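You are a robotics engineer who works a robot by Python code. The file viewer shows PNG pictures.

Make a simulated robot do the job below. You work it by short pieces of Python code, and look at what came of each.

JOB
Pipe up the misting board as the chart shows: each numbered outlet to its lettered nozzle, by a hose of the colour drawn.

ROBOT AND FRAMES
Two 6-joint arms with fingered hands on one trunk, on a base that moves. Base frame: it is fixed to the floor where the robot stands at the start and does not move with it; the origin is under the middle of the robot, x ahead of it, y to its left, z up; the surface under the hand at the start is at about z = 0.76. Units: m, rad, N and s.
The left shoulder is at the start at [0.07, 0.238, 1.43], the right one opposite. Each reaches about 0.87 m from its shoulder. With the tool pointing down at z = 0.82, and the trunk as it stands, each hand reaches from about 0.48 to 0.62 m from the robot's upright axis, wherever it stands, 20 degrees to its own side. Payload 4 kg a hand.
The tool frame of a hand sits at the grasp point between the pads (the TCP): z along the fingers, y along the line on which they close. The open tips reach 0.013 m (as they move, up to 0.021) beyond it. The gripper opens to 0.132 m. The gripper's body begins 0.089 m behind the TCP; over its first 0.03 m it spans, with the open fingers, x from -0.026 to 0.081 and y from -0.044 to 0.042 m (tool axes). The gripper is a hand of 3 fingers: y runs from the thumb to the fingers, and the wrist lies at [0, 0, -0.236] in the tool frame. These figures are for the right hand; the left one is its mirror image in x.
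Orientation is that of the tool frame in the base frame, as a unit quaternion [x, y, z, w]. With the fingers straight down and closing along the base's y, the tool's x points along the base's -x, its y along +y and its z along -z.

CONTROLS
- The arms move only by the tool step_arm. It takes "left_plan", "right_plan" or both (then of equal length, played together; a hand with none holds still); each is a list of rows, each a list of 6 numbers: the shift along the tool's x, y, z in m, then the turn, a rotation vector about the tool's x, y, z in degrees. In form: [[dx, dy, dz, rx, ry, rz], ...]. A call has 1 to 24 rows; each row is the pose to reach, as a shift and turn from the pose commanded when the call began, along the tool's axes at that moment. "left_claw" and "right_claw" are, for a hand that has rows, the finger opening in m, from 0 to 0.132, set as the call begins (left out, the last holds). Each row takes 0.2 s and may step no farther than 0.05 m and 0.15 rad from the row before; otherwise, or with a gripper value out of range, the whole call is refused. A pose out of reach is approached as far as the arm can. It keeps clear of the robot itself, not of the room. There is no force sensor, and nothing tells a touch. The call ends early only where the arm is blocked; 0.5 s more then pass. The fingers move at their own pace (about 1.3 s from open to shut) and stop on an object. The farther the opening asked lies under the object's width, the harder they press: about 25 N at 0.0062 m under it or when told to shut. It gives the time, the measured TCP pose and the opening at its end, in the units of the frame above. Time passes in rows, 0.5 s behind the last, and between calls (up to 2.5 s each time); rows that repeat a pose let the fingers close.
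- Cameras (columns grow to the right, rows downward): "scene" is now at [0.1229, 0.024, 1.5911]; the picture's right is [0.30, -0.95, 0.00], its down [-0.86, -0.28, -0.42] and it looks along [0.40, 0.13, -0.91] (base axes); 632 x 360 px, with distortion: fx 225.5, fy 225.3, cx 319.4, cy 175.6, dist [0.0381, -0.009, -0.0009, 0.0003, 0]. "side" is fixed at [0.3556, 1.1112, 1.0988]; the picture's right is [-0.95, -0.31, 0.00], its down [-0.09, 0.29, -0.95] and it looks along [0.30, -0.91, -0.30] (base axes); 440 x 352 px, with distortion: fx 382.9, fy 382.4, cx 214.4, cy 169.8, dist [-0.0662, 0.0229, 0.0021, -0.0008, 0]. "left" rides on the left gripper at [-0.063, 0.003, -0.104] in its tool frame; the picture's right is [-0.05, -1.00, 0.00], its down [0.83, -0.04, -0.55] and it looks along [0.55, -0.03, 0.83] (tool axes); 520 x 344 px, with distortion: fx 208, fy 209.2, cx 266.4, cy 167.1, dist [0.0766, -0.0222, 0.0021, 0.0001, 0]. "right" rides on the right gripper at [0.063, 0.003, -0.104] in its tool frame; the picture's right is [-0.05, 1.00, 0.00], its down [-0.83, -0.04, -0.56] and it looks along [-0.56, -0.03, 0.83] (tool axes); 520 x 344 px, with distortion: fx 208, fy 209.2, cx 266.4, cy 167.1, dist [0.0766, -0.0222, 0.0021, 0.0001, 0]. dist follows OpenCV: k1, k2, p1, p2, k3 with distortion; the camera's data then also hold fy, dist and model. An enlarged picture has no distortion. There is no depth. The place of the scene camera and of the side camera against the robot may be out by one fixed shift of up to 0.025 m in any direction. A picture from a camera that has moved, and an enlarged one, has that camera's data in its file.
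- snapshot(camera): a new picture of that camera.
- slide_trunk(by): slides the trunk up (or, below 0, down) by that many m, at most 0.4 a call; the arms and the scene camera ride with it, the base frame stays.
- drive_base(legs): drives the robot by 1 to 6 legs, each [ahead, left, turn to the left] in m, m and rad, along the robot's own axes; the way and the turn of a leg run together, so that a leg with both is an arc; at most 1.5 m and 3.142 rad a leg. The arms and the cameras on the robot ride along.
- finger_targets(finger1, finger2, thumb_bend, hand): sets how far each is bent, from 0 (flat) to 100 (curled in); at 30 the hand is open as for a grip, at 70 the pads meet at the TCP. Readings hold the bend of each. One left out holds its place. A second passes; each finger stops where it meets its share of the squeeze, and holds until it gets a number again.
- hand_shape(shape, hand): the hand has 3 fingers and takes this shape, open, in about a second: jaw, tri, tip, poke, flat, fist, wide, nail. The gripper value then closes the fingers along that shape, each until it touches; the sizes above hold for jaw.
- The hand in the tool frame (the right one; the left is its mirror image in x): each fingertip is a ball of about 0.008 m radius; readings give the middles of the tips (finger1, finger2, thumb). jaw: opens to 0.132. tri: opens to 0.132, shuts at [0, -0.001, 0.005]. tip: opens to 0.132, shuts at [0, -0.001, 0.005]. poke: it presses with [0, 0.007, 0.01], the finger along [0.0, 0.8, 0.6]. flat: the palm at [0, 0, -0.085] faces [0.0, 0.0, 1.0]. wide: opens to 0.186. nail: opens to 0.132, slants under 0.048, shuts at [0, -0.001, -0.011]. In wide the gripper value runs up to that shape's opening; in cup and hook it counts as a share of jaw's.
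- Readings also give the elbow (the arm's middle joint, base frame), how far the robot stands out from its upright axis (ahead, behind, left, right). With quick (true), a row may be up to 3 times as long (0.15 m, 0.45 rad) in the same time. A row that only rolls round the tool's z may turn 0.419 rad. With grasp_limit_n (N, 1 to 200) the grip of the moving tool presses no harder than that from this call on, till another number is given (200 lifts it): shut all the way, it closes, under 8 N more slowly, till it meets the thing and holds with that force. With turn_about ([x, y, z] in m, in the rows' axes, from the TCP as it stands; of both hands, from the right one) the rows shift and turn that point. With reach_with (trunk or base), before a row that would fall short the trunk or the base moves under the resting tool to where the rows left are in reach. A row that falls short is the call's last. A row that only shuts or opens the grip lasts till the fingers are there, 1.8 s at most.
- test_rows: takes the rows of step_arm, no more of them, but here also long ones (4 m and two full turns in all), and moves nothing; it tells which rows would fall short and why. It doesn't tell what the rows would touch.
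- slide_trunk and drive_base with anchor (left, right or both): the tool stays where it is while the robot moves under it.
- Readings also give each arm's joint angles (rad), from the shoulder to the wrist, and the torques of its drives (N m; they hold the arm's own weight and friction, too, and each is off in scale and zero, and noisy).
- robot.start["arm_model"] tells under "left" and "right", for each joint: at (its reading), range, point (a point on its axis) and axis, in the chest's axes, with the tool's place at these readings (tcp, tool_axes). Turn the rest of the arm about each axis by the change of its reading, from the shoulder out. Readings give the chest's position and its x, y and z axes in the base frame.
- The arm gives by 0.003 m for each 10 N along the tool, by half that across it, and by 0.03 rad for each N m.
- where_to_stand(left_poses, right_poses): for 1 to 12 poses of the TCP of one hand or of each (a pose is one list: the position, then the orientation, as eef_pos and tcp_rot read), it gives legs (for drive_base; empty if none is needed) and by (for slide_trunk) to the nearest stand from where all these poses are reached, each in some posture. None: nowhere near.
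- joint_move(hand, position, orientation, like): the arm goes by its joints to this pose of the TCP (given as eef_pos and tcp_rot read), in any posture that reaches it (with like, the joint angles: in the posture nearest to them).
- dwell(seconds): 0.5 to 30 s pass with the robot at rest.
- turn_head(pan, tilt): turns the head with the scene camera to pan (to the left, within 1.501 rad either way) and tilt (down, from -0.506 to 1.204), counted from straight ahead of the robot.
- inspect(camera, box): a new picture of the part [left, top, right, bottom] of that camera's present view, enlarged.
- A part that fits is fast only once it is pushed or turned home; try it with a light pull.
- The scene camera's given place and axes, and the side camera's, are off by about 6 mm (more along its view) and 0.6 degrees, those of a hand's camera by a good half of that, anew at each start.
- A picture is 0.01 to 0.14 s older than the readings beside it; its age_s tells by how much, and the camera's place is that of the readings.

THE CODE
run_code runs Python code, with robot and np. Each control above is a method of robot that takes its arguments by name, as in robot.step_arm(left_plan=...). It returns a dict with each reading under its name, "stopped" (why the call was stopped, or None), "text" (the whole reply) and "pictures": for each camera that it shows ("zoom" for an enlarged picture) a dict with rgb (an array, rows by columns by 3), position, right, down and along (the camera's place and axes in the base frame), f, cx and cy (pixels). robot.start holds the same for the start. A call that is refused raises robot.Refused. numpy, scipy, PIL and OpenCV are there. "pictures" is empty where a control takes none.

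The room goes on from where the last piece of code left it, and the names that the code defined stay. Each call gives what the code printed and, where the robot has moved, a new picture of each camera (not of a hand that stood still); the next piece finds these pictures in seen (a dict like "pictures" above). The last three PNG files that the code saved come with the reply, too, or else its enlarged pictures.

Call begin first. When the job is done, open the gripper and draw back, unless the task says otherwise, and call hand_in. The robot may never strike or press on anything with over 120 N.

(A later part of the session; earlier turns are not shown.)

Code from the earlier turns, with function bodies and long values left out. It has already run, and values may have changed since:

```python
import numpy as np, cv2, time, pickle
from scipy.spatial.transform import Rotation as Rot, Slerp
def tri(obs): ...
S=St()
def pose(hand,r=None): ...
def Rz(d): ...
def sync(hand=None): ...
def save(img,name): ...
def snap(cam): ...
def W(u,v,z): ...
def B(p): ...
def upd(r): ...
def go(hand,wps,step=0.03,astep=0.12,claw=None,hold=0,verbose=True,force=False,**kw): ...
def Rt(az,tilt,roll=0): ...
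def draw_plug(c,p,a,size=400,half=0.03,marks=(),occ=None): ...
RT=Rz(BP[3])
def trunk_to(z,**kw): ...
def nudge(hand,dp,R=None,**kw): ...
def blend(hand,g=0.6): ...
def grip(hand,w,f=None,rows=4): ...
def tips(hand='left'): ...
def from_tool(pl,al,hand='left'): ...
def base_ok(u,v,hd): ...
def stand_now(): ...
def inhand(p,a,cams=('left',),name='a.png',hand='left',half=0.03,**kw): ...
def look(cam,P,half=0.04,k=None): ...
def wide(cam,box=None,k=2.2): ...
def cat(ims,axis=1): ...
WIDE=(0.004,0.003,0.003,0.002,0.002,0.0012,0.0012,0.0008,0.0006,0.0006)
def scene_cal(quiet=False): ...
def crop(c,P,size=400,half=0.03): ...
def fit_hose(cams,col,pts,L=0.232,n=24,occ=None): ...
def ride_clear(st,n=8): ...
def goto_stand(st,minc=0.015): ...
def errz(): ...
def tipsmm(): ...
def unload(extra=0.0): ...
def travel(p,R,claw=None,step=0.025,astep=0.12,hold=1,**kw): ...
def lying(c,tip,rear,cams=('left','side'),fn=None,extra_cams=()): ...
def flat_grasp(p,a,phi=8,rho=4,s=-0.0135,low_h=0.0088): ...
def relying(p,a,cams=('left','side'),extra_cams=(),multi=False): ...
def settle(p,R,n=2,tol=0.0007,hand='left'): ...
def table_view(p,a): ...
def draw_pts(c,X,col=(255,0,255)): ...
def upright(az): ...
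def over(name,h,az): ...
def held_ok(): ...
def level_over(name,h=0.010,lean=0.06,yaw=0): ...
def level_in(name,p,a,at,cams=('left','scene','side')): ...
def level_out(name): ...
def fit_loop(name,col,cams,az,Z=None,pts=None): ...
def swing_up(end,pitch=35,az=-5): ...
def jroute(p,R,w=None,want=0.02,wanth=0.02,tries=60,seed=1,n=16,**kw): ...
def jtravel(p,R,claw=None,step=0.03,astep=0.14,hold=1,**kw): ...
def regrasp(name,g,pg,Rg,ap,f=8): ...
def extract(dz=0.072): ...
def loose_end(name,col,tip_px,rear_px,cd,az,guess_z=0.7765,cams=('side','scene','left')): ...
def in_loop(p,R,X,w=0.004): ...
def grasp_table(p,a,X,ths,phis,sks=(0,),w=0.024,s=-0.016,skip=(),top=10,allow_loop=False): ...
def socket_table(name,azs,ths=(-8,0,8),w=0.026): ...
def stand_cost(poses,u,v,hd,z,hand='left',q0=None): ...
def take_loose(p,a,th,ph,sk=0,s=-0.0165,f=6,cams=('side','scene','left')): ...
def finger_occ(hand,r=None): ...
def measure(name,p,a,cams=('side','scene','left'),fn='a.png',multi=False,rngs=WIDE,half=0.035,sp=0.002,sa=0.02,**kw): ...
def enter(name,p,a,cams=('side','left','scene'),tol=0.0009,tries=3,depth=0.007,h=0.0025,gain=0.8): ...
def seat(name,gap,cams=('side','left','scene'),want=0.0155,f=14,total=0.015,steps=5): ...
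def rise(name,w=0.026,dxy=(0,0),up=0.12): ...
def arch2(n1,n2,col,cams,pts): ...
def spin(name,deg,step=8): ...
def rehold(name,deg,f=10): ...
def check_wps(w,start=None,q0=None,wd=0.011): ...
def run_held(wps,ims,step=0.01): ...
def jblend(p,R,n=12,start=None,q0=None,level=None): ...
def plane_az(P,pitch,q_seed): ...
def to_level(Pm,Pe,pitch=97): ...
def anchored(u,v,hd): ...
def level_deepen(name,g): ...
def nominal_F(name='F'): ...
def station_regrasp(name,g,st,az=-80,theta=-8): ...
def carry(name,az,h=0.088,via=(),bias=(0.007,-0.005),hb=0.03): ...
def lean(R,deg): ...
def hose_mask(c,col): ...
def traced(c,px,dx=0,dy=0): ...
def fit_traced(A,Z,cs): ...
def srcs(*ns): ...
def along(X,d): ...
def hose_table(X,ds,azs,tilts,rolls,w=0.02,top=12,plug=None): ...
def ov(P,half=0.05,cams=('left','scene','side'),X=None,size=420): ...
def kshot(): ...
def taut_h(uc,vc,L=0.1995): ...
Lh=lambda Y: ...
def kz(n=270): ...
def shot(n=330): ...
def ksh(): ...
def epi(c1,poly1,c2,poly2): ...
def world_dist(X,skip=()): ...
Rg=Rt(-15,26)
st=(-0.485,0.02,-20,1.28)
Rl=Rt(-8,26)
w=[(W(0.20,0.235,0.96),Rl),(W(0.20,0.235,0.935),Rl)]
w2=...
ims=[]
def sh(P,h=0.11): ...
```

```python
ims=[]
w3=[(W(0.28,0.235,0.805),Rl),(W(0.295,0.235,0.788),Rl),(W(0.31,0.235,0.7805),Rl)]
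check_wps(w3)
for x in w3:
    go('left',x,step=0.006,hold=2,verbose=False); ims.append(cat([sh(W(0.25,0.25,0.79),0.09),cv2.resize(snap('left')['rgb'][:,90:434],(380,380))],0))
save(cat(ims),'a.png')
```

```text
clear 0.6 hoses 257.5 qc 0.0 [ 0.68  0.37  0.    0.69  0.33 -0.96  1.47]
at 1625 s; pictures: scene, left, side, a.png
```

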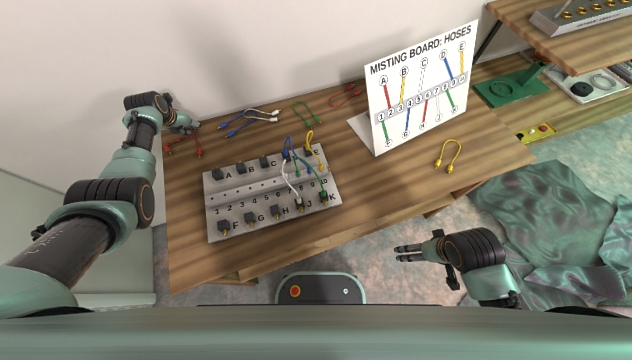

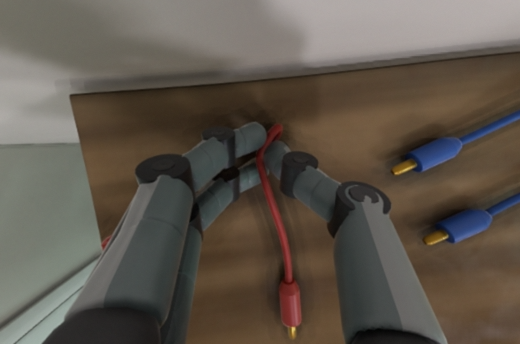

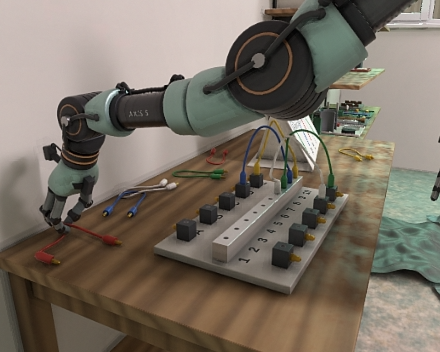

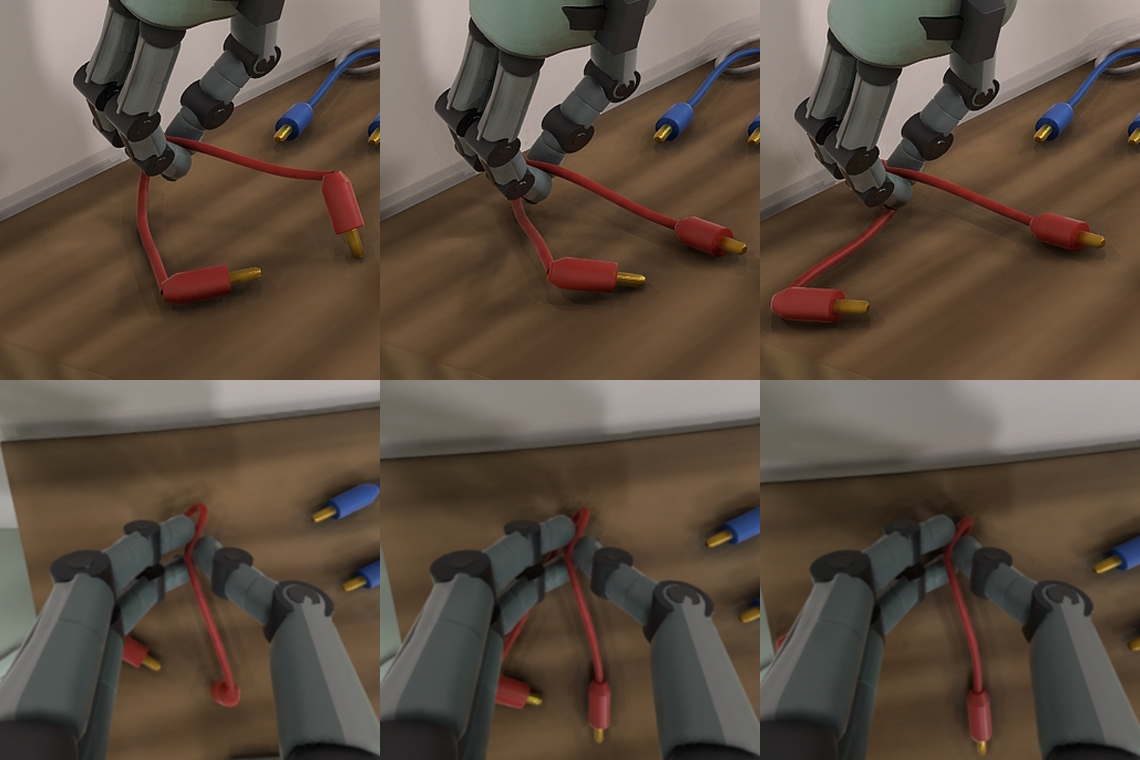

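```python
go('left',(W(0.312,0.215,0.786),Rt(-20,26)),step=0.005,hold=2,verbose=False); i0=sh(W(0.25,0.25,0.79),0.1)
grip('left',0.006,rows=5); i1=sh(W(0.25,0.25,0.79),0.1)
grip('left',0.02,rows=5); i2=sh(W(0.25,0.25,0.79),0.1)
nudge('left',RT@np.array([-0.004,0,0.025]),step=0.006,hold=2,verbose=False); i3=sh(W(0.25,0.25,0.79),0.1)
save(cat([i0,i1,i2,i3]),'a.png')
```

```text
grip 0.0066 [68.0, 68.0, 68.0] [[-12.5, 11.2, 5.0], [12.5, 10.6, 5.0], [0.1, -11.7, 4.4]]
grip 0.02 [64.0, 64.0, 64.0] [[-12.5, 17.7, 4.7], [12.3, 19.0, 4.7], [0.3, -19.1, 3.9]]
at 1632 s; pictures: scene, left, side, a.png
```

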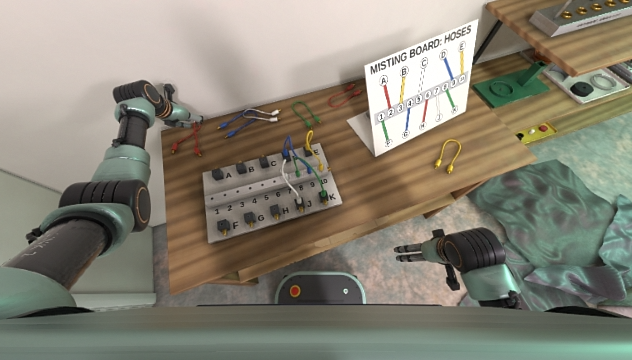

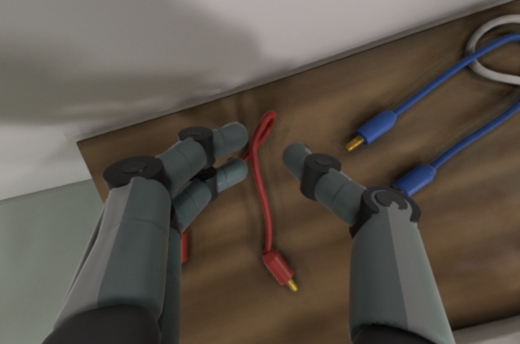

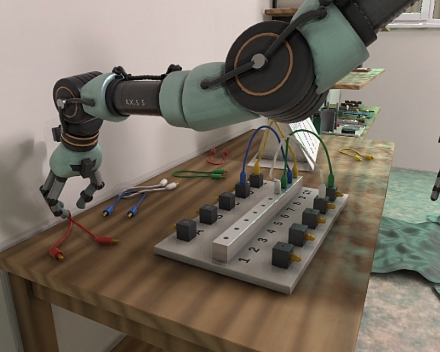

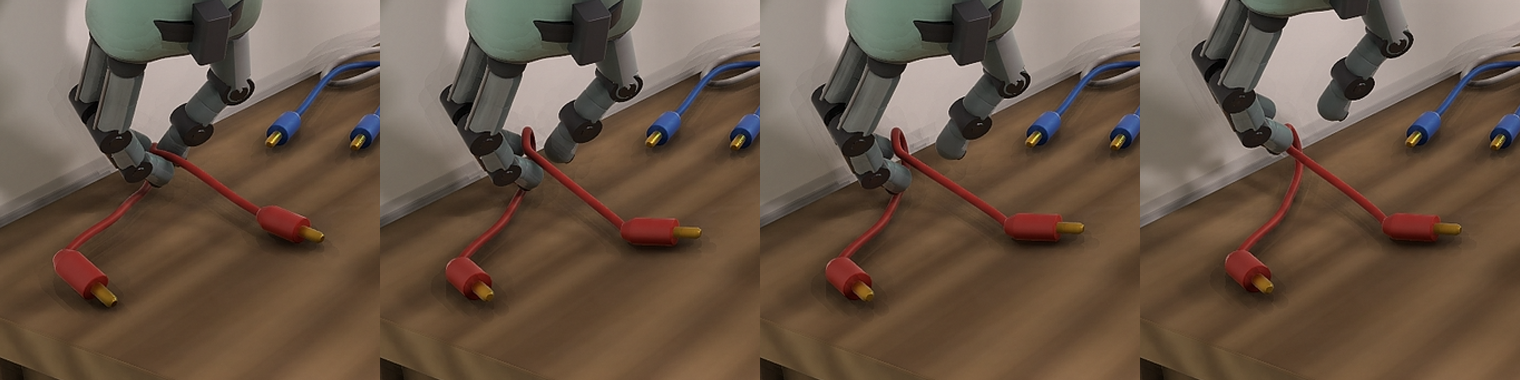

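```python
travel(W(0.23,0.23,0.88),Rt(-5,32),claw=0.022); scene_cal(quiet=True)
Pc=W(0.27,0.25,0.775)
cd=look('side',Pc,0.08); cl=look('left',Pc,0.09); cs_=look('scene',Pc,0.085)
save(cat([cd['rgb'],cl['rgb']]),'a.png'); save(cs_['rgb'],'b.png')
```

```text
route try 0 clear 26.7 hoses 266.5 qc 0.00 [ 0.26  0.52  0.    1.59  0.37 -1.3   1.84]
left B [0.2295 0.2288 0.8807] err mm [-0.5 -1.2  0.7] deg [0.05 0.24 0.05] w 0.0219 q [ 0.25  0.52  0.    1.6   0.37 -1.32  1.84]
at 1634 s; pictures: scene, left, side, a.png, b.png
```

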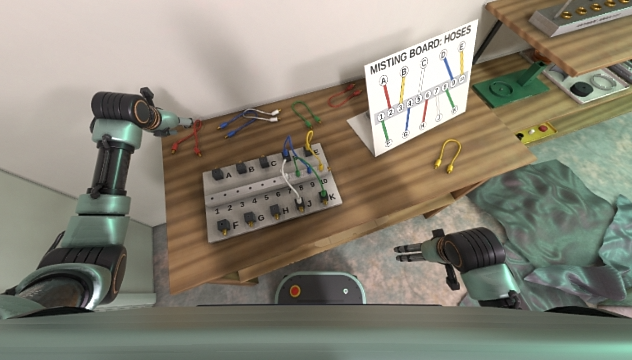

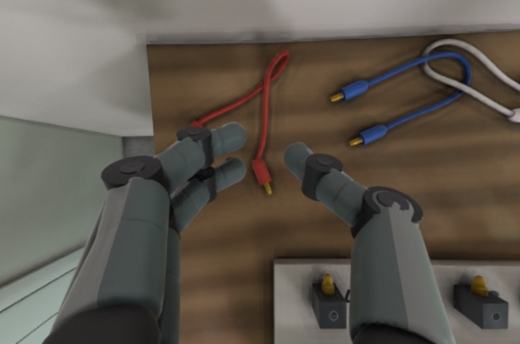

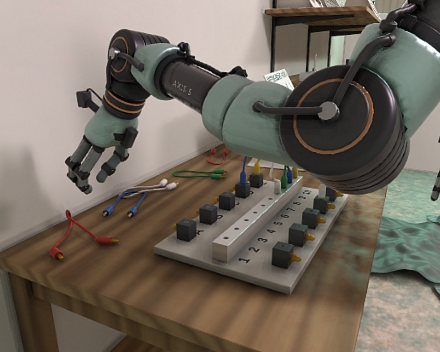

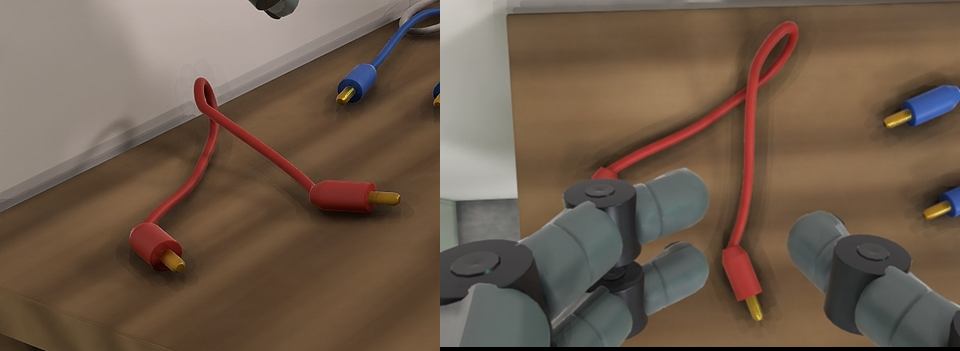

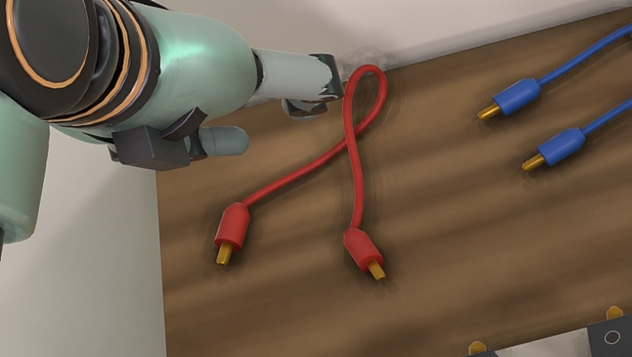

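```python
p,a,im=lying(cl,(760-440,320),(733-440,248),cams=('left','side','scene'))
pg,Rg,d=flat_grasp(p,a,phi=2,rho=1,s=-0.011); print(B(pg),a@RT,clearance(pg+[0,0,0.01],Rg,0.022),stand_cost([(pg,Rg)],*stand_now()))
travel(pg+[0,0,0.025],Rg,claw=0.022)
p,a,im2=relying(p,a,cams=('left','side'))
save(cat([im,im2],0),'a.png')
```

```text
score 10.94 plug B [0.2042 0.2254 0.767 ] axis [-0.943 -0.333 -0.002] inl [(67, 70), (64, 67), (69, 69)] shift [[-1.0, -0.2], [-0.1, -0.4]]
[0.2148 0.229  0.7745] [-0.943  -0.3327 -0.0023] (np.float64(0.009787147798433152), 14) (5.077849530252002e-11, [array([ 0.7462,  0.3511,  0.    ,  0.6504,  0.2562, -1.4734,  1.9789])])
route try 0 clear 24.8 hoses 253.9 qc 0.00 [ 0.75  0.35  0.    0.74  0.26 -1.56  2.  ]
left B [0.2149 0.2266 0.8008] err mm [ 0.1 -2.4  1.3] deg [-0.27  0.14 -0.03] w 0.0219 q [ 0.73  0.36  0.    0.77  0.27 -1.57  2.  ]
plug B [0.2037 0.2239 0.7675] axis [-0.943 -0.332 -0.006] inl [(52, 68), (57, 67)] shift [[0.3, -1.1]]
at 1637 s; pictures: scene, left, side, a.png
```

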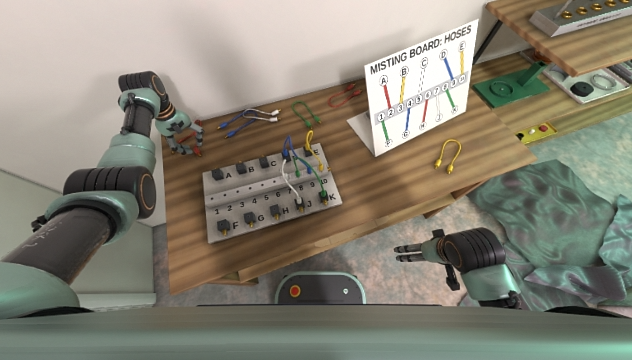

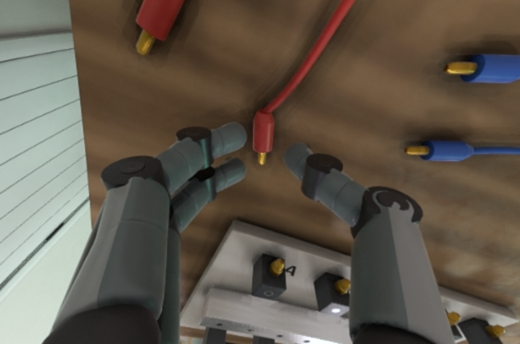

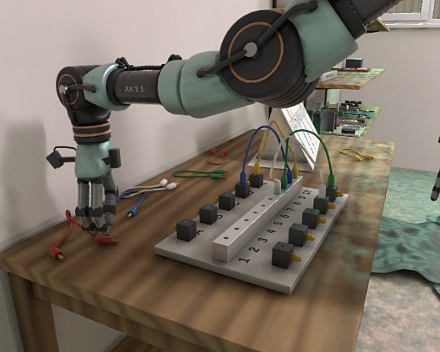

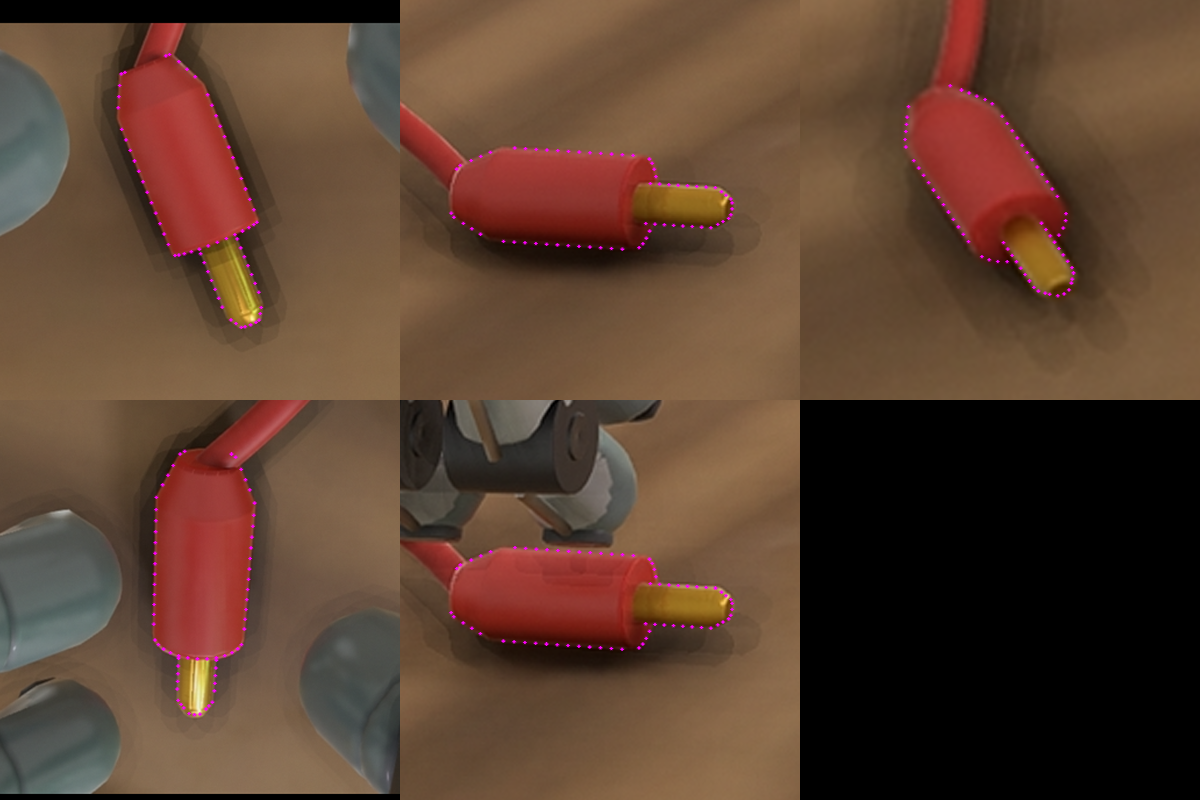

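```python
def touch_down(maxd=0.006):
    """go down until the hand stops following"""
    z=[pose('left')[0][2]]
    for k in range(int(maxd/0.0015)):
        if min(tips('left')[:,2])<0.7696 and errz()>0.0018: break
        nudge('left',[0,0,-0.0015],step=0.0015,hold=2,verbose=False); z.append(pose('left')[0][2])
    print('z',np.round(z,4),'lag',round(errz()*1000,1))
def pinch_flat(p,a,s=-0.011,phi=0,rho=1,f=8,extra=0.0015,w=None):
    pg,Rg,d=flat_grasp(p,a,phi=phi,rho=rho,s=s)
    go('left',(pg+[0,0,0.012],Rg),step=0.008,hold=2,claw=w,verbose=False); settle(pg+[0,0,0.012],Rg)
    nudge('left',[0,0,-0.012-extra],step=0.004,hold=3,verbose=False)
    for i in range(3):
        p,a,pl,al,im=table_view(p,a); m=pl+al*s
        print('tips z',B(tips('left'))[:,2],'lag',round(errz()*1000,1),'grip point in tool',np.round(m*1000,1),'a',np.round(al,2),S.inl)
        if (abs(m[0])<0.0008 and abs(m[1]+0.0007)<0.002) or i==2: break
        Rm=pose('left')[1]; dp=Rm@np.array([m[0],m[1]+0.0007,0]); dp[2]=0
        pc,Rc=S.cmd['left']; up=np.array([0,0,0.003+extra])
        go('left',[(pc+up,Rc),(pc+up+dp,Rc),(pc+up+dp,Rc),(pc+dp,Rc)],step=0.005,hold=3,verbose=False)
    touch_down()
    grip('left',0,f=f,rows=7)
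    p,a,pl,al,im2=table_view(p,a); S.pl,S.al=pl,al; print('held: grip point',np.round((pl+al*s)*1000,1),'a',np.round(al,2),'tips z',B(tips('left'))[:,2])
    return p,a,[im,im2]
p,a,ims=pinch_flat(p,a,phi=0,rho=1)
unload(); nudge('left',[0,0,0.012],step=0.004,hold=1,verbose=False)
for i in range(4):
    p,a=from_tool(S.pl,S.al); p,a=inhand(p,a,cams=('left','side'),name=None,rngs=WIDE); ims.append(draw_plug(S.fc[1],p,a,400,occ=finger_occ('left'))); print(tipsmm(),S.r['left_width'],S.r.get('time'))
    upd(robot.dwell(seconds=2))
save(cat([cat(ims[:3]),cat(ims[3:])],0),'a.png')
```

```text
tips z [0.7679 0.7684 0.7695] lag 1.8 grip point in tool [-1.1  2.2  7.5] a [ 1. -0.  0.] [(52, 68)]
tips z [0.7693 0.7697 0.7705] lag 3.0 grip point in tool [ 0.  -0.5  7.8] a [ 1.   -0.   -0.01] [(54, 68)]
z [0.7747] lag 3.0
grip 0.0115 [68.0, 68.0, 66.0] [[-11.7, 11.7, 5.4], [12.1, 11.6, 5.2], [-0.4, -14.0, 4.1]]
held: grip point [ 0.3 -1.6  7.5] a [ 1.   -0.01 -0.02] tips z [0.7691 0.7693 0.77  ]
plug B [0.2031 0.2242 0.7791] axis [-0.938 -0.346  0.003] inl [(34, 50), (19, 27)] shift [[-0.1, 0.2]]
tool p [11.  -1.5  7.3] a [ 0.9999 -0.0141 -0.0046] theta 90.3 z at x=0: 7.3
tips s [-22.9   0.9 -10.8] r [13.1 13.3 13.1]
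[[-11.7, 11.7, 5.4], [12.1, 11.6, 5.2], [0.0, -13.8, 3.1]] 0.0113 None
plug B [0.203  0.224  0.7787] axis [-0.937 -0.35  -0.003] inl [(33, 50), (18, 27)] shift [[0.0, 0.2]]
tool p [11.1 -1.5  7.3] a [ 0.9998 -0.0188  0.0031] theta 89.8 z at x=0: 7.3
tips s [-23.    0.8 -10.8] r [12.9 13.3 13.2]
[[-11.7, 11.7, 5.4], [12.1, 11.6, 5.2], [0.0, -13.8, 3.1]] 0.0113 None
plug B [0.2031 0.2238 0.7791] axis [-0.934 -0.358  0.01 ] inl [(32, 49), (18, 27)] shift [[0.1, 0.1]]
tool p [11.  -1.8  7. ] a [ 0.9996 -0.0274 -0.0102] theta 90.6 z at x=0: 7.2
tips s [-23.    0.7 -10.6] r [13.  13.5 13. ]
[[-11.7, 11.7, 5.4], [12.1, 11.6, 5.2], [0.0, -13.8, 3.1]] 0.0115 None
plug B [0.2031 0.2238 0.779 ] axis [-0.934 -0.358  0.011] inl [(31, 49), (18, 27)] shift [[-0.1, 0.2]]
tool p [11.  -1.8  7.1] a [ 0.9996 -0.0271 -0.0114] theta 90.7 z at x=0: 7.2
tips s [-23.1   0.7 -10.6] r [13.  13.5 13. ]
[[-11.7, 11.7, 5.4], [12.1, 11.6, 5.2], [0.0, -13.8, 3.1]] 0.0115 None
at 1655 s; pictures: scene, left, side, a.png
```

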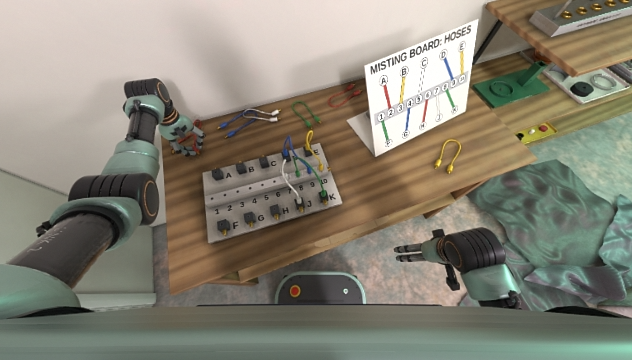

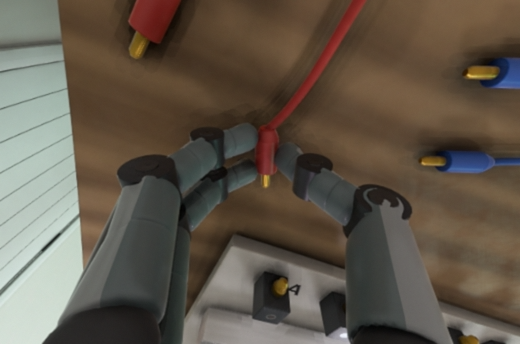

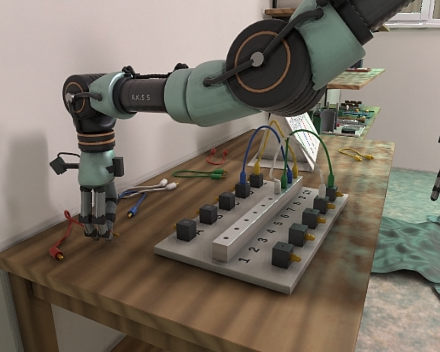

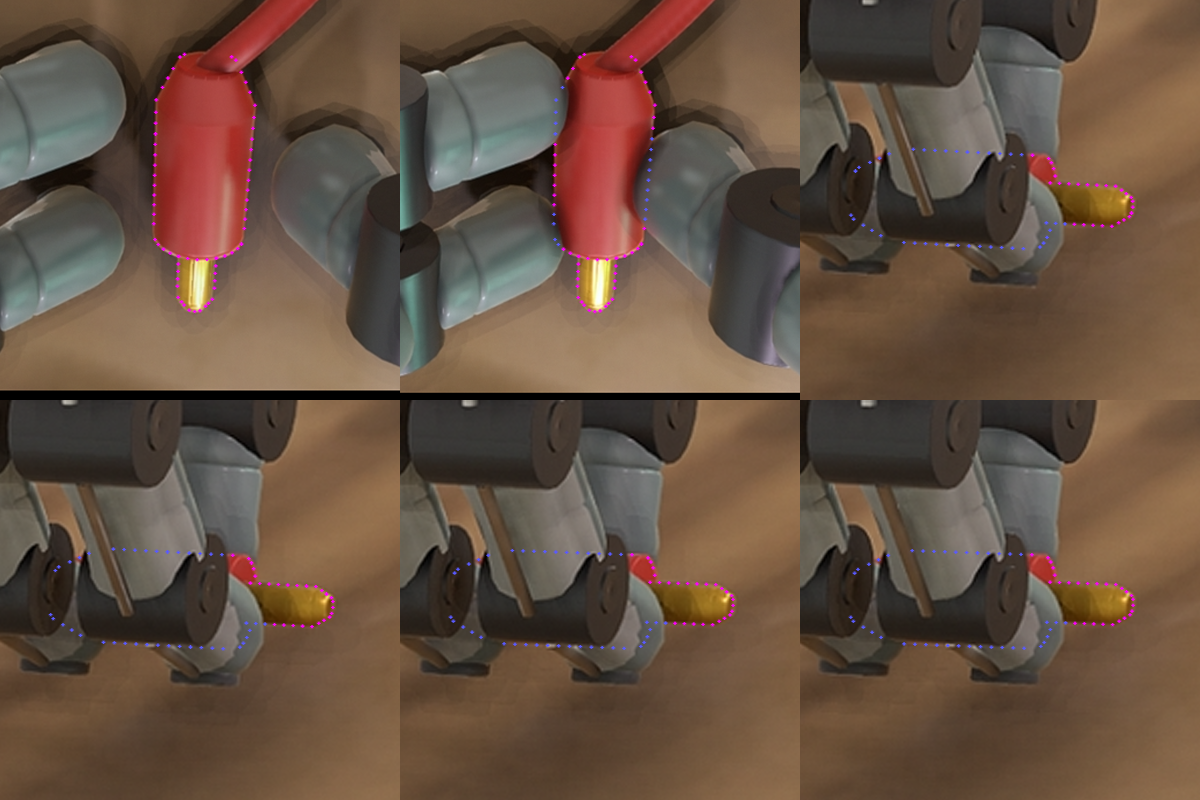

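```python
p0,R0=S.cmd['left']; rear=p-a*0.028; ims=[snap('left')['rgb']]
M=Rz(-35); go('left',(rear+M@(p0-rear)+RT@np.array([-0.005,0,0.003]),M@R0),step=0.004,astep=0.06,hold=3); ims.append(snap('left')['rgb'])
nudge('left',RT@np.array([-0.03,0.008,0.0]),step=0.005,hold=3); ims.append(snap('left')['rgb']); print(tipsmm())
save(cat([cat(ims),cat([look('side',W(0.24,0.25,0.78),0.08)['rgb'],look('scene',W(0.24,0.25,0.78),0.085)['rgb']])],0),'a.png')
```

```text
left B [0.2097 0.2402 0.7898] err mm [-0.8 -0.3  0.5] deg [-0.05  0.21 -0.21] w 0.0115 q [ 0.65  0.37  0.    0.87  0.28 -1.55  1.4 ]
left B [0.1805 0.2482 0.7886] err mm [-0.  -0.3 -0.7] deg [ 0.07  0.2  -0.1 ] w 0.0115 q [ 0.51  0.41  0.    1.08  0.34 -1.62  1.45]
[[-11.7, 11.7, 5.4], [12.1, 11.6, 5.2], [0.0, -13.8, 3.1]]
at 1660 s; pictures: scene, left, side, a.png
```

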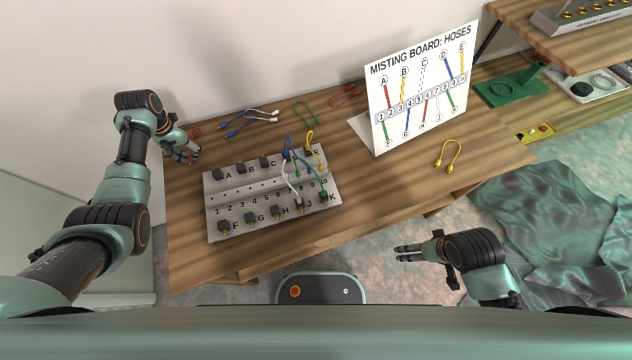

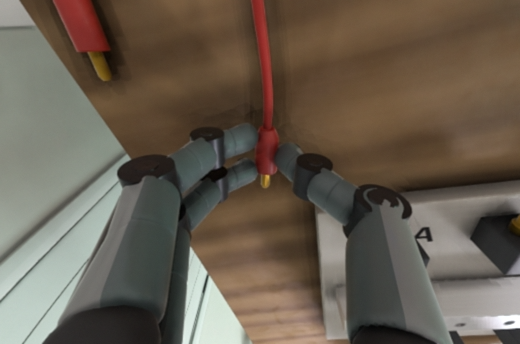

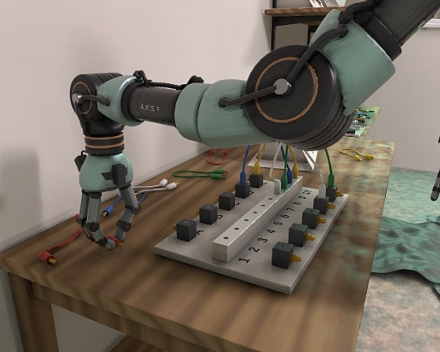

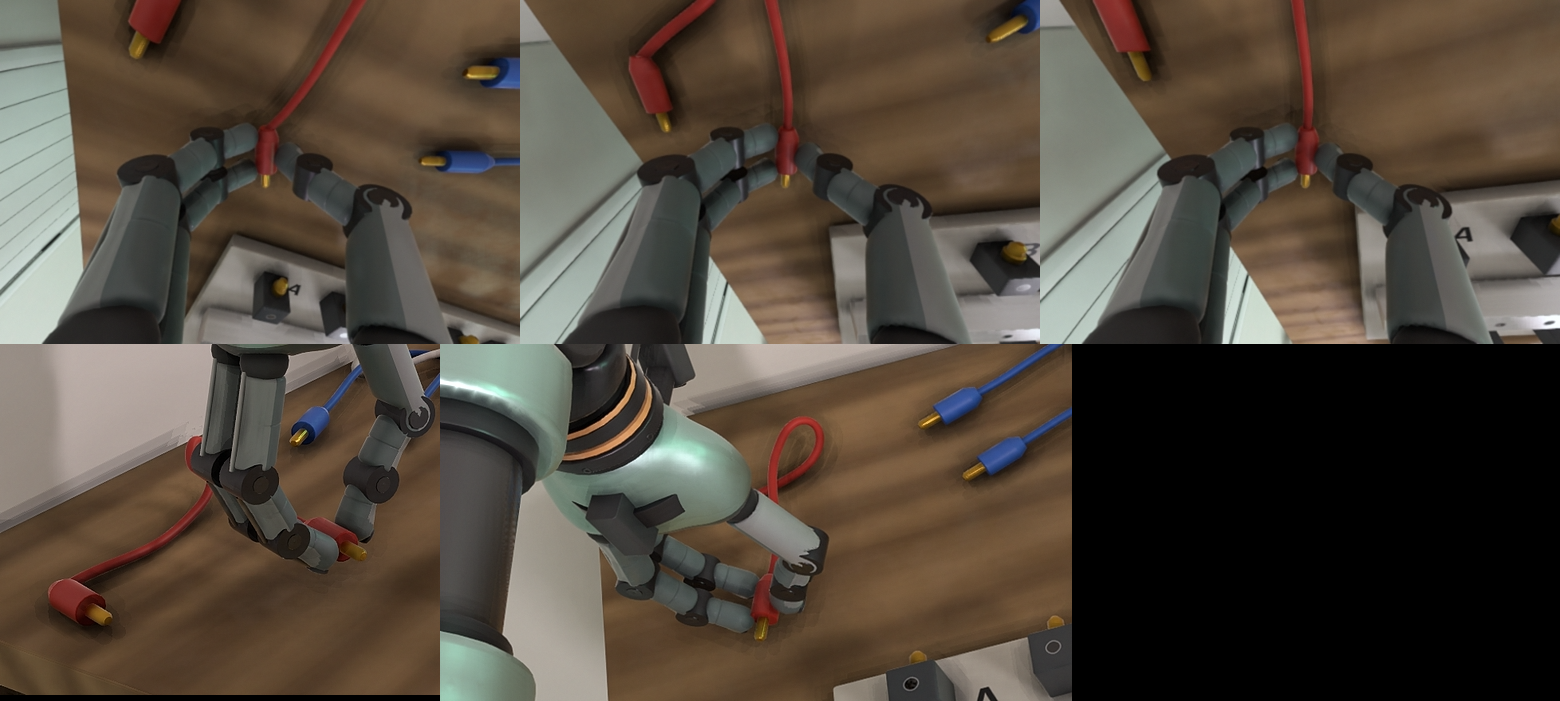

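```python
p,a=from_tool(S.pl,S.al); p0,R0=S.cmd['left']; rear=p-a*0.028; ims=[snap('left')['rgb']]
for d in(-25,20,0):
    M=Rz(d); go('left',(rear+M@(p0-rear),M@R0),step=0.006,astep=0.08,hold=3,verbose=False); ims.append(snap('left')['rgb'])
save(cat([cat(ims[:2]),cat(ims[2:])],0),'a.png'); print(tipsmm())
```

```text
[[-11.7, 11.7, 5.4], [11.6, 11.4, 4.4], [0.0, -13.8, 3.1]]
at 1667 s; pictures: scene, side, a.png
```

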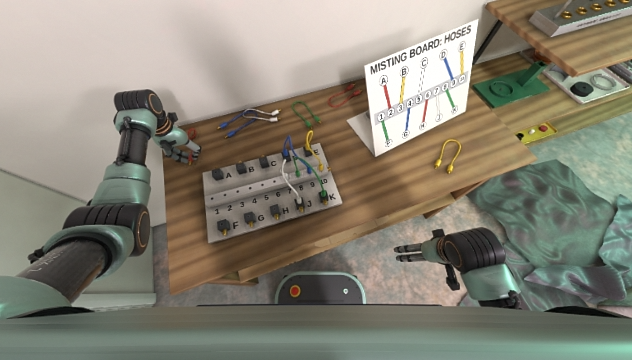

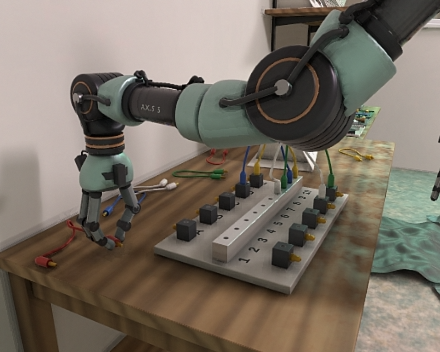

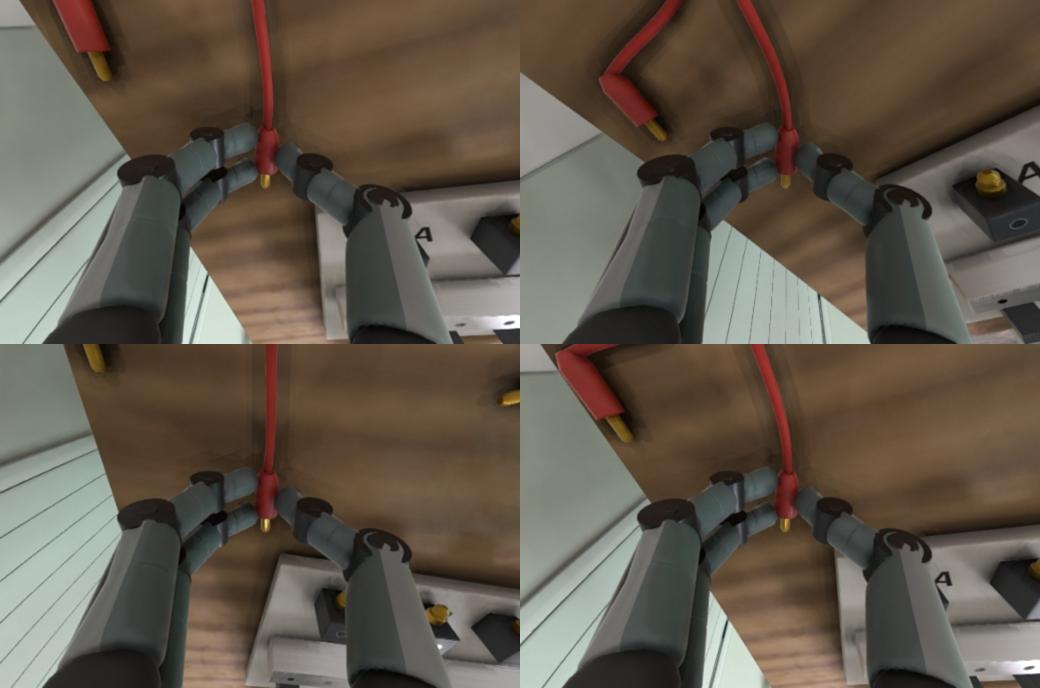

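```python
blend('left',0.7); p0,R0=S.cmd['left']; ims=[]
Pm=W(0.17,0.24,0.85); Pe=W(0.20,0.22,0.92)
mid,w1=to_level(Pm,Pe,pitch=90)
SL=Slerp([0,1],Rot.from_matrix([R0,mid[1]]))
w0=[(p0+(Pm-p0)*t,SL(t).as_matrix()) for t in(0.33,0.66,1)]
check_wps(w0+w1)
run_held([w0[:1],w0[1:]],ims,step=0.01)
Pp=W(0.22,0.25,0.84)
save(cat([look('side',Pp,0.1)['rgb'],look('scene',Pp,0.10)['rgb']]),'a.png')
```

```text
az 7.0 -29.0
clear 21.1 hoses 217.6 qc 1.0 [-0.21  0.64  0.    1.51 -0.01  0.33  2.21]
[[-11.7, 11.7, 5.4], [11.6, 11.4, 4.4], [0.0, -13.8, 3.1]] 0.0116
[[-11.7, 11.7, 5.4], [11.6, 11.4, 4.4], [0.0, -13.8, 3.1]] 0.0116
at 1672 s; pictures: scene, left, side, a.png
```

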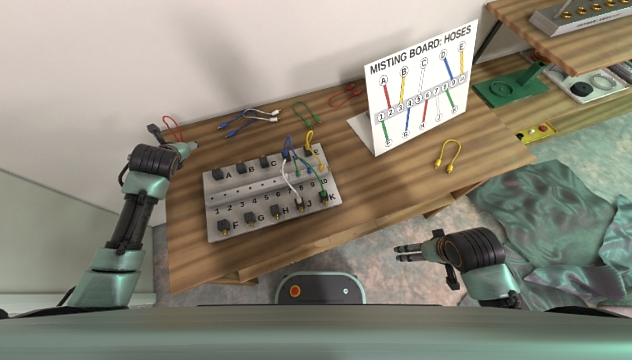

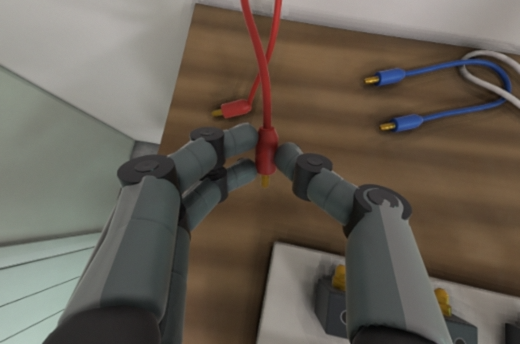

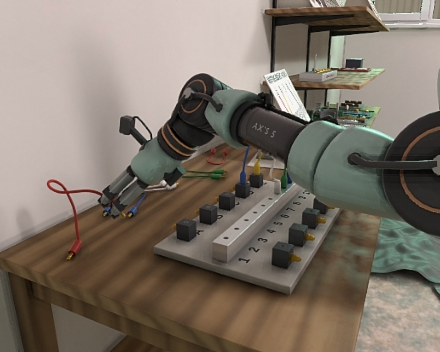

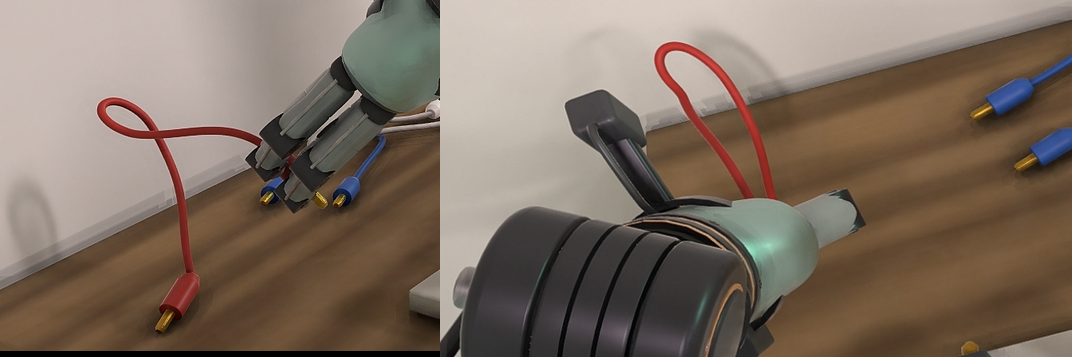

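```python
run_held([w1[:5],w1[5:]],ims,step=0.01)
upd(robot.dwell(seconds=1.5))
Pp=W(0.22,0.25,0.92)
cd=look('side',Pp,0.11); cs_=look('scene',Pp,0.11)
save(cat([cd['rgb'],cs_['rgb']]),'a.png')
```

```text
[[-11.7, 11.7, 5.4], [11.6, 11.4, 4.4], [0.0, -13.8, 3.1]] 0.0116
[[-11.7, 11.7, 5.4], [11.6, 11.4, 4.4], [0.0, -13.8, 3.1]] 0.0115
at 1680 s; pictures: scene, left, side, a.png
```

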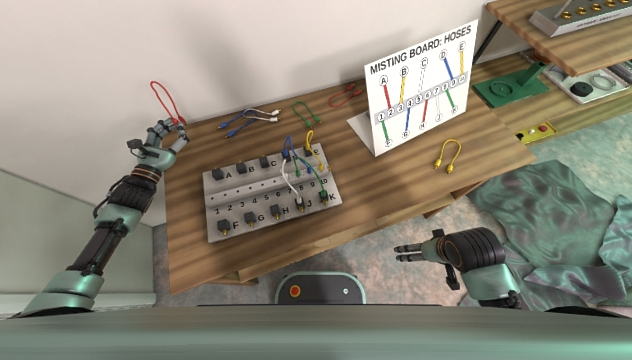

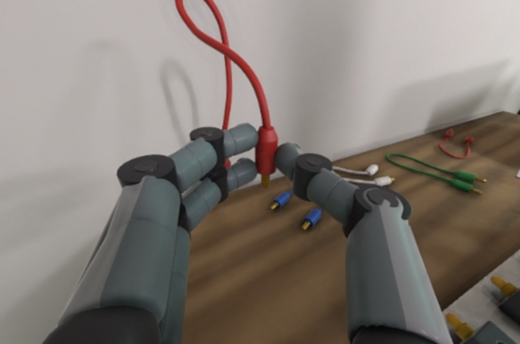

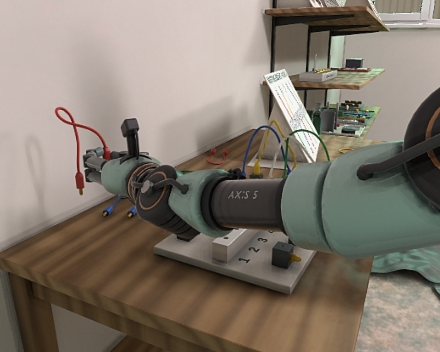

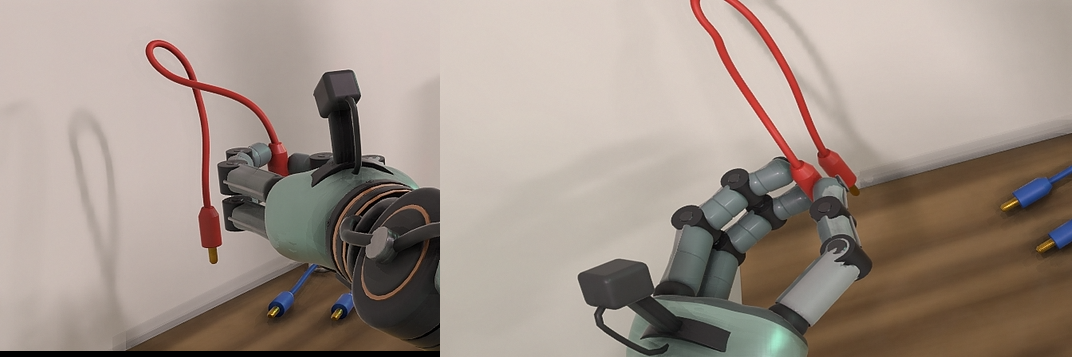

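```python
p,a=from_tool(S.pl,S.al); p,a=inhand(p,a,cams=('left','scene','side'),name=None,rngs=WIDE)
tp,er=tri([(cd,(213,262)),(cs_,(857-440,194))]); print('free tip',B(tp),er,'rel',(tp-(p+a*0.014))@RT)
Z=tp+[0,0,0.042]; A=p-a*0.028
pts=epi(cd,[(262,118),(235,98),(195,85),(155,68),(153,45),(185,60),(202,110),(205,160)],cs_,[(797-440,163),(770-440,120),(735-440,75),(715-440,35),(697-440,12),(705-440,-5),(740-440,10),(775-440,55),(800-440,105),(824-440,150)])
cl=wide('left',k=1.0)
Xh=fit_hose([cd,cs_,cl],'red',[A,pts[1],pts[3],pts[5],pts[7],Z],L=0.245,occ=finger_occ('left'))
print(np.round((Xh[::4]-p)@RT,3).tolist())
save(cat([draw_pts(cd,Xh),draw_pts(cs_,Xh),draw_pts(cl,Xh)]),'a.png')
```

```text
plug B [0.2052 0.2138 0.9095] axis [-0.036 -0.021 -0.999] inl [(43, 48), (27, 27), (3, 12)] shift [[0.3, -0.8], [0.5, -0.2]]
tool p [11.3 -1.6  7.4] a [ 0.9991 -0.0356 -0.0209] theta 91.2 z at x=0: 7.6
tips s [-23.4  -0.1 -10.8] r [12.7 13.3 13.4]
free tip [0.2676 0.222  0.843 ] [0.0004, 0.0004] rel [ 0.0629  0.0085 -0.0525]
[[0.001, 0.001, 0.028], [0.018, -0.009, 0.035], [0.036, -0.012, 0.046], [0.055, -0.009, 0.054], [0.075, -0.004, 0.058], [0.09, 0.006, 0.067], [0.081, 0.021, 0.076], [0.066, 0.014, 0.067], [0.067, -0.001, 0.052], [0.068, -0.003, 0.032], [0.066, 0.002, 0.011], [0.064, 0.006, -0.009]]
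at 1680 s; pictures: a.png
```

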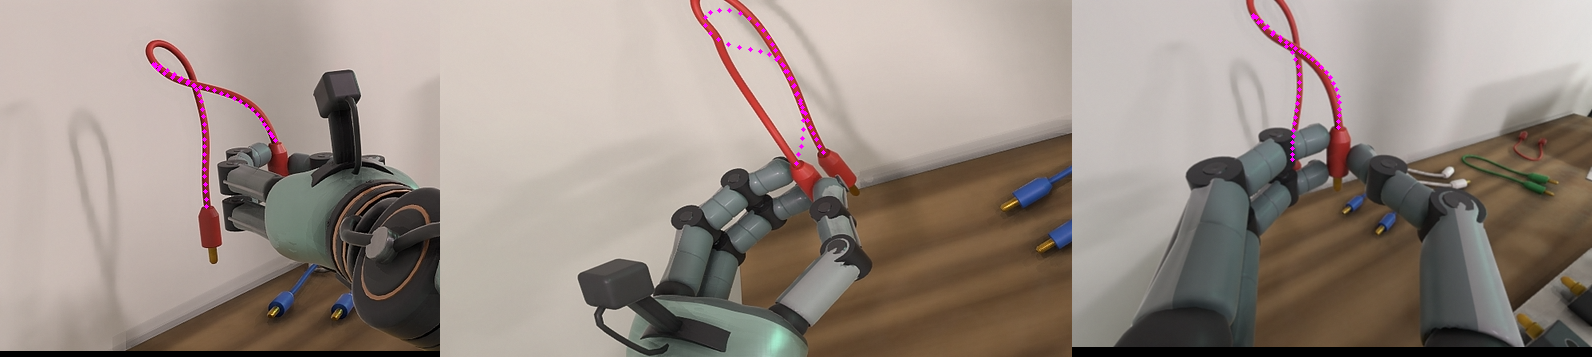

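```python
w=[(W(0.08,0.20,0.935),Rt(-10,92))]; check_wps(w); go('left',w,step=0.012,astep=0.06,hold=1); print(tipsmm())
trunk_to(1.34,anchor='left'); sync()
anchored(-0.60,-0.10,0); print(tipsmm(),S.r['left_width'])
scene_cal()
p,a=from_tool(S.pl,S.al); p,a=inhand(p,a,cams=('left','scene'),rngs=WIDE)
```

```text
clear 79.8 hoses 195.1 qc 0.0 [-0.56  0.38  0.    1.96  1.28  0.39  0.64]
left B [0.0802 0.1994 0.9357] err mm [ 0.2 -0.6  0.7] deg [-0.25 -0.13 -0.15] w 0.0115 q [-0.57  0.38  0.    1.97  1.28  0.39  0.64]
[[-11.7, 11.7, 5.4], [11.6, 11.4, 4.4], [0.0, -13.8, 3.1]]
chest z 1.3369
None [-0.598 -0.096 -0.027  1.338] [0.081  0.1988 0.934 ] [ 0.16  0.21  0.    1.16 -0.57  0.38  2.32]
[[-11.7, 11.7, 5.4], [11.6, 11.4, 4.4], [0.0, -13.8, 3.1]] 0.0115
holes ['1', '2', '3', '4', '5', '6', 'A', 'B', 'C', 'F', 'G', 'H'] rms 0.05 d [ 5.3 -7.1  7.4] [ 0.14 -0.14  0.16]
plug B [0.0892 0.1956 0.9223] axis [-0.045 -0.04  -0.998] inl [(40, 49), (22, 27)] shift [[0.1, 0.1]]
tool p [12.  -1.7  8.2] a [ 0.9965 -0.0479 -0.0687] theta 93.9 z at x=0: 9.1
tips s [-24.1  -0.8 -11. ] r [13.  13.6 14. ]
at 1691 s; pictures: scene, right, left, side, a.png
```

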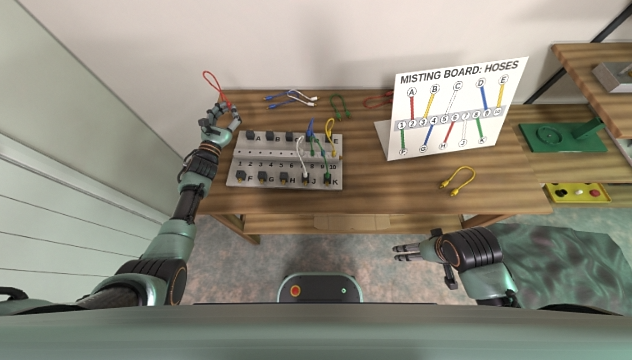

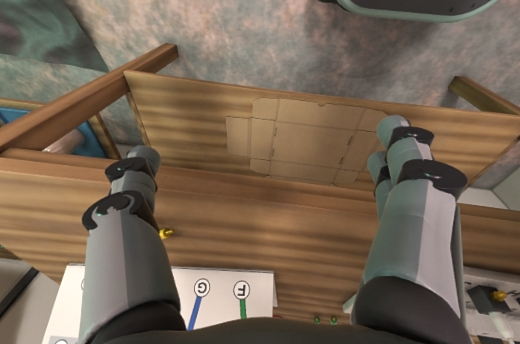

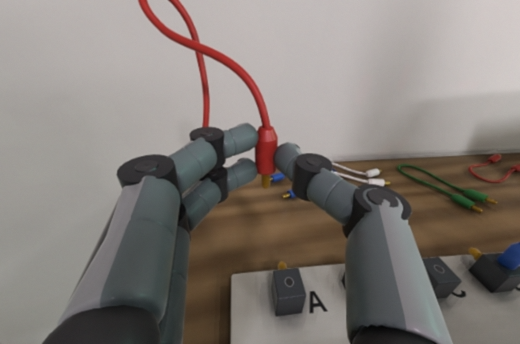

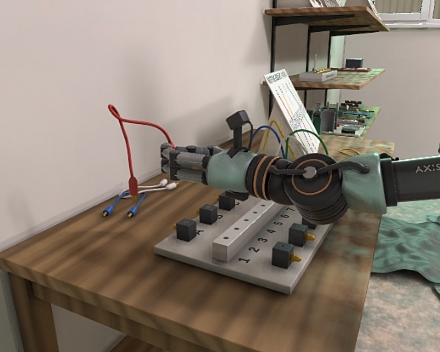

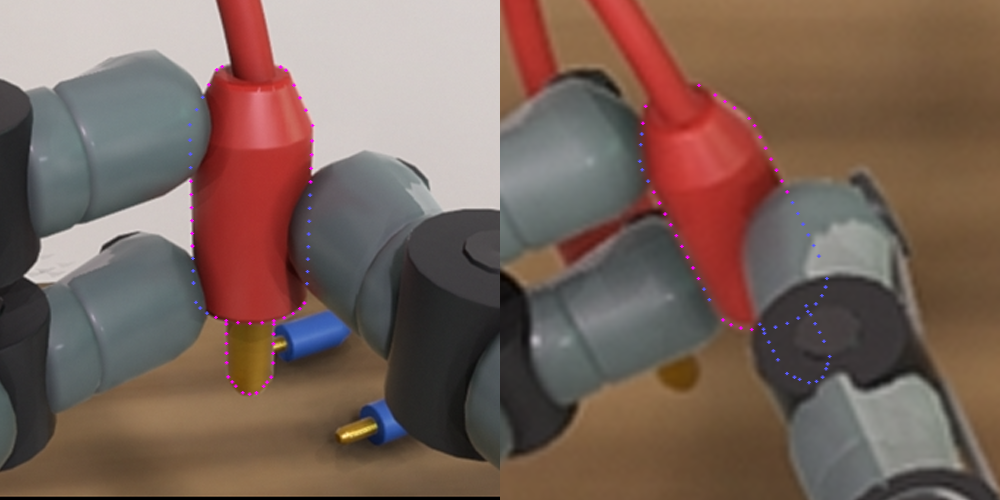

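```python
at=level_over('F',lean=0.05,yaw=8)
p,a=from_tool(S.pl,S.al); p,a=inhand(p,a,cams=('left','scene','side'),name=None,rngs=WIDE)
p,a,e=measure('F',p,a,cams=('left','scene','side'))
```

```text
clear 16.6 hoses 166.9 qc 0.0 [-0.29  0.11  0.    1.32 -0.01  0.56  1.64]
[[-11.7, 11.7, 5.4], [11.6, 11.4, 4.4], [0.0, -13.8, 3.1]] 0.0114
plug B [-0.0952  0.1764  0.8322] axis [-0.061 -0.006 -0.998] inl [(35, 48), (31, 32), (3, 14)] shift [[0.1, -0.6], [0.2, -0.0]]
tool p [11.3 -1.4  6.8] a [ 0.9954 -0.0499 -0.0812] theta 94.7 z at x=0: 7.7
tips s [-23.4  -0.1 -10.3] r [12.4 13.  13.7]
tip-hole mm [-2.23 -0.33 12.05] axis [-0.065 -0.006] vs hand [-1.1 -0.5 -0.1] [(29, 49), (34, 36), (0, 12)] [2, 7, 1]
at 1699 s; pictures: scene, left, side, a.png
```

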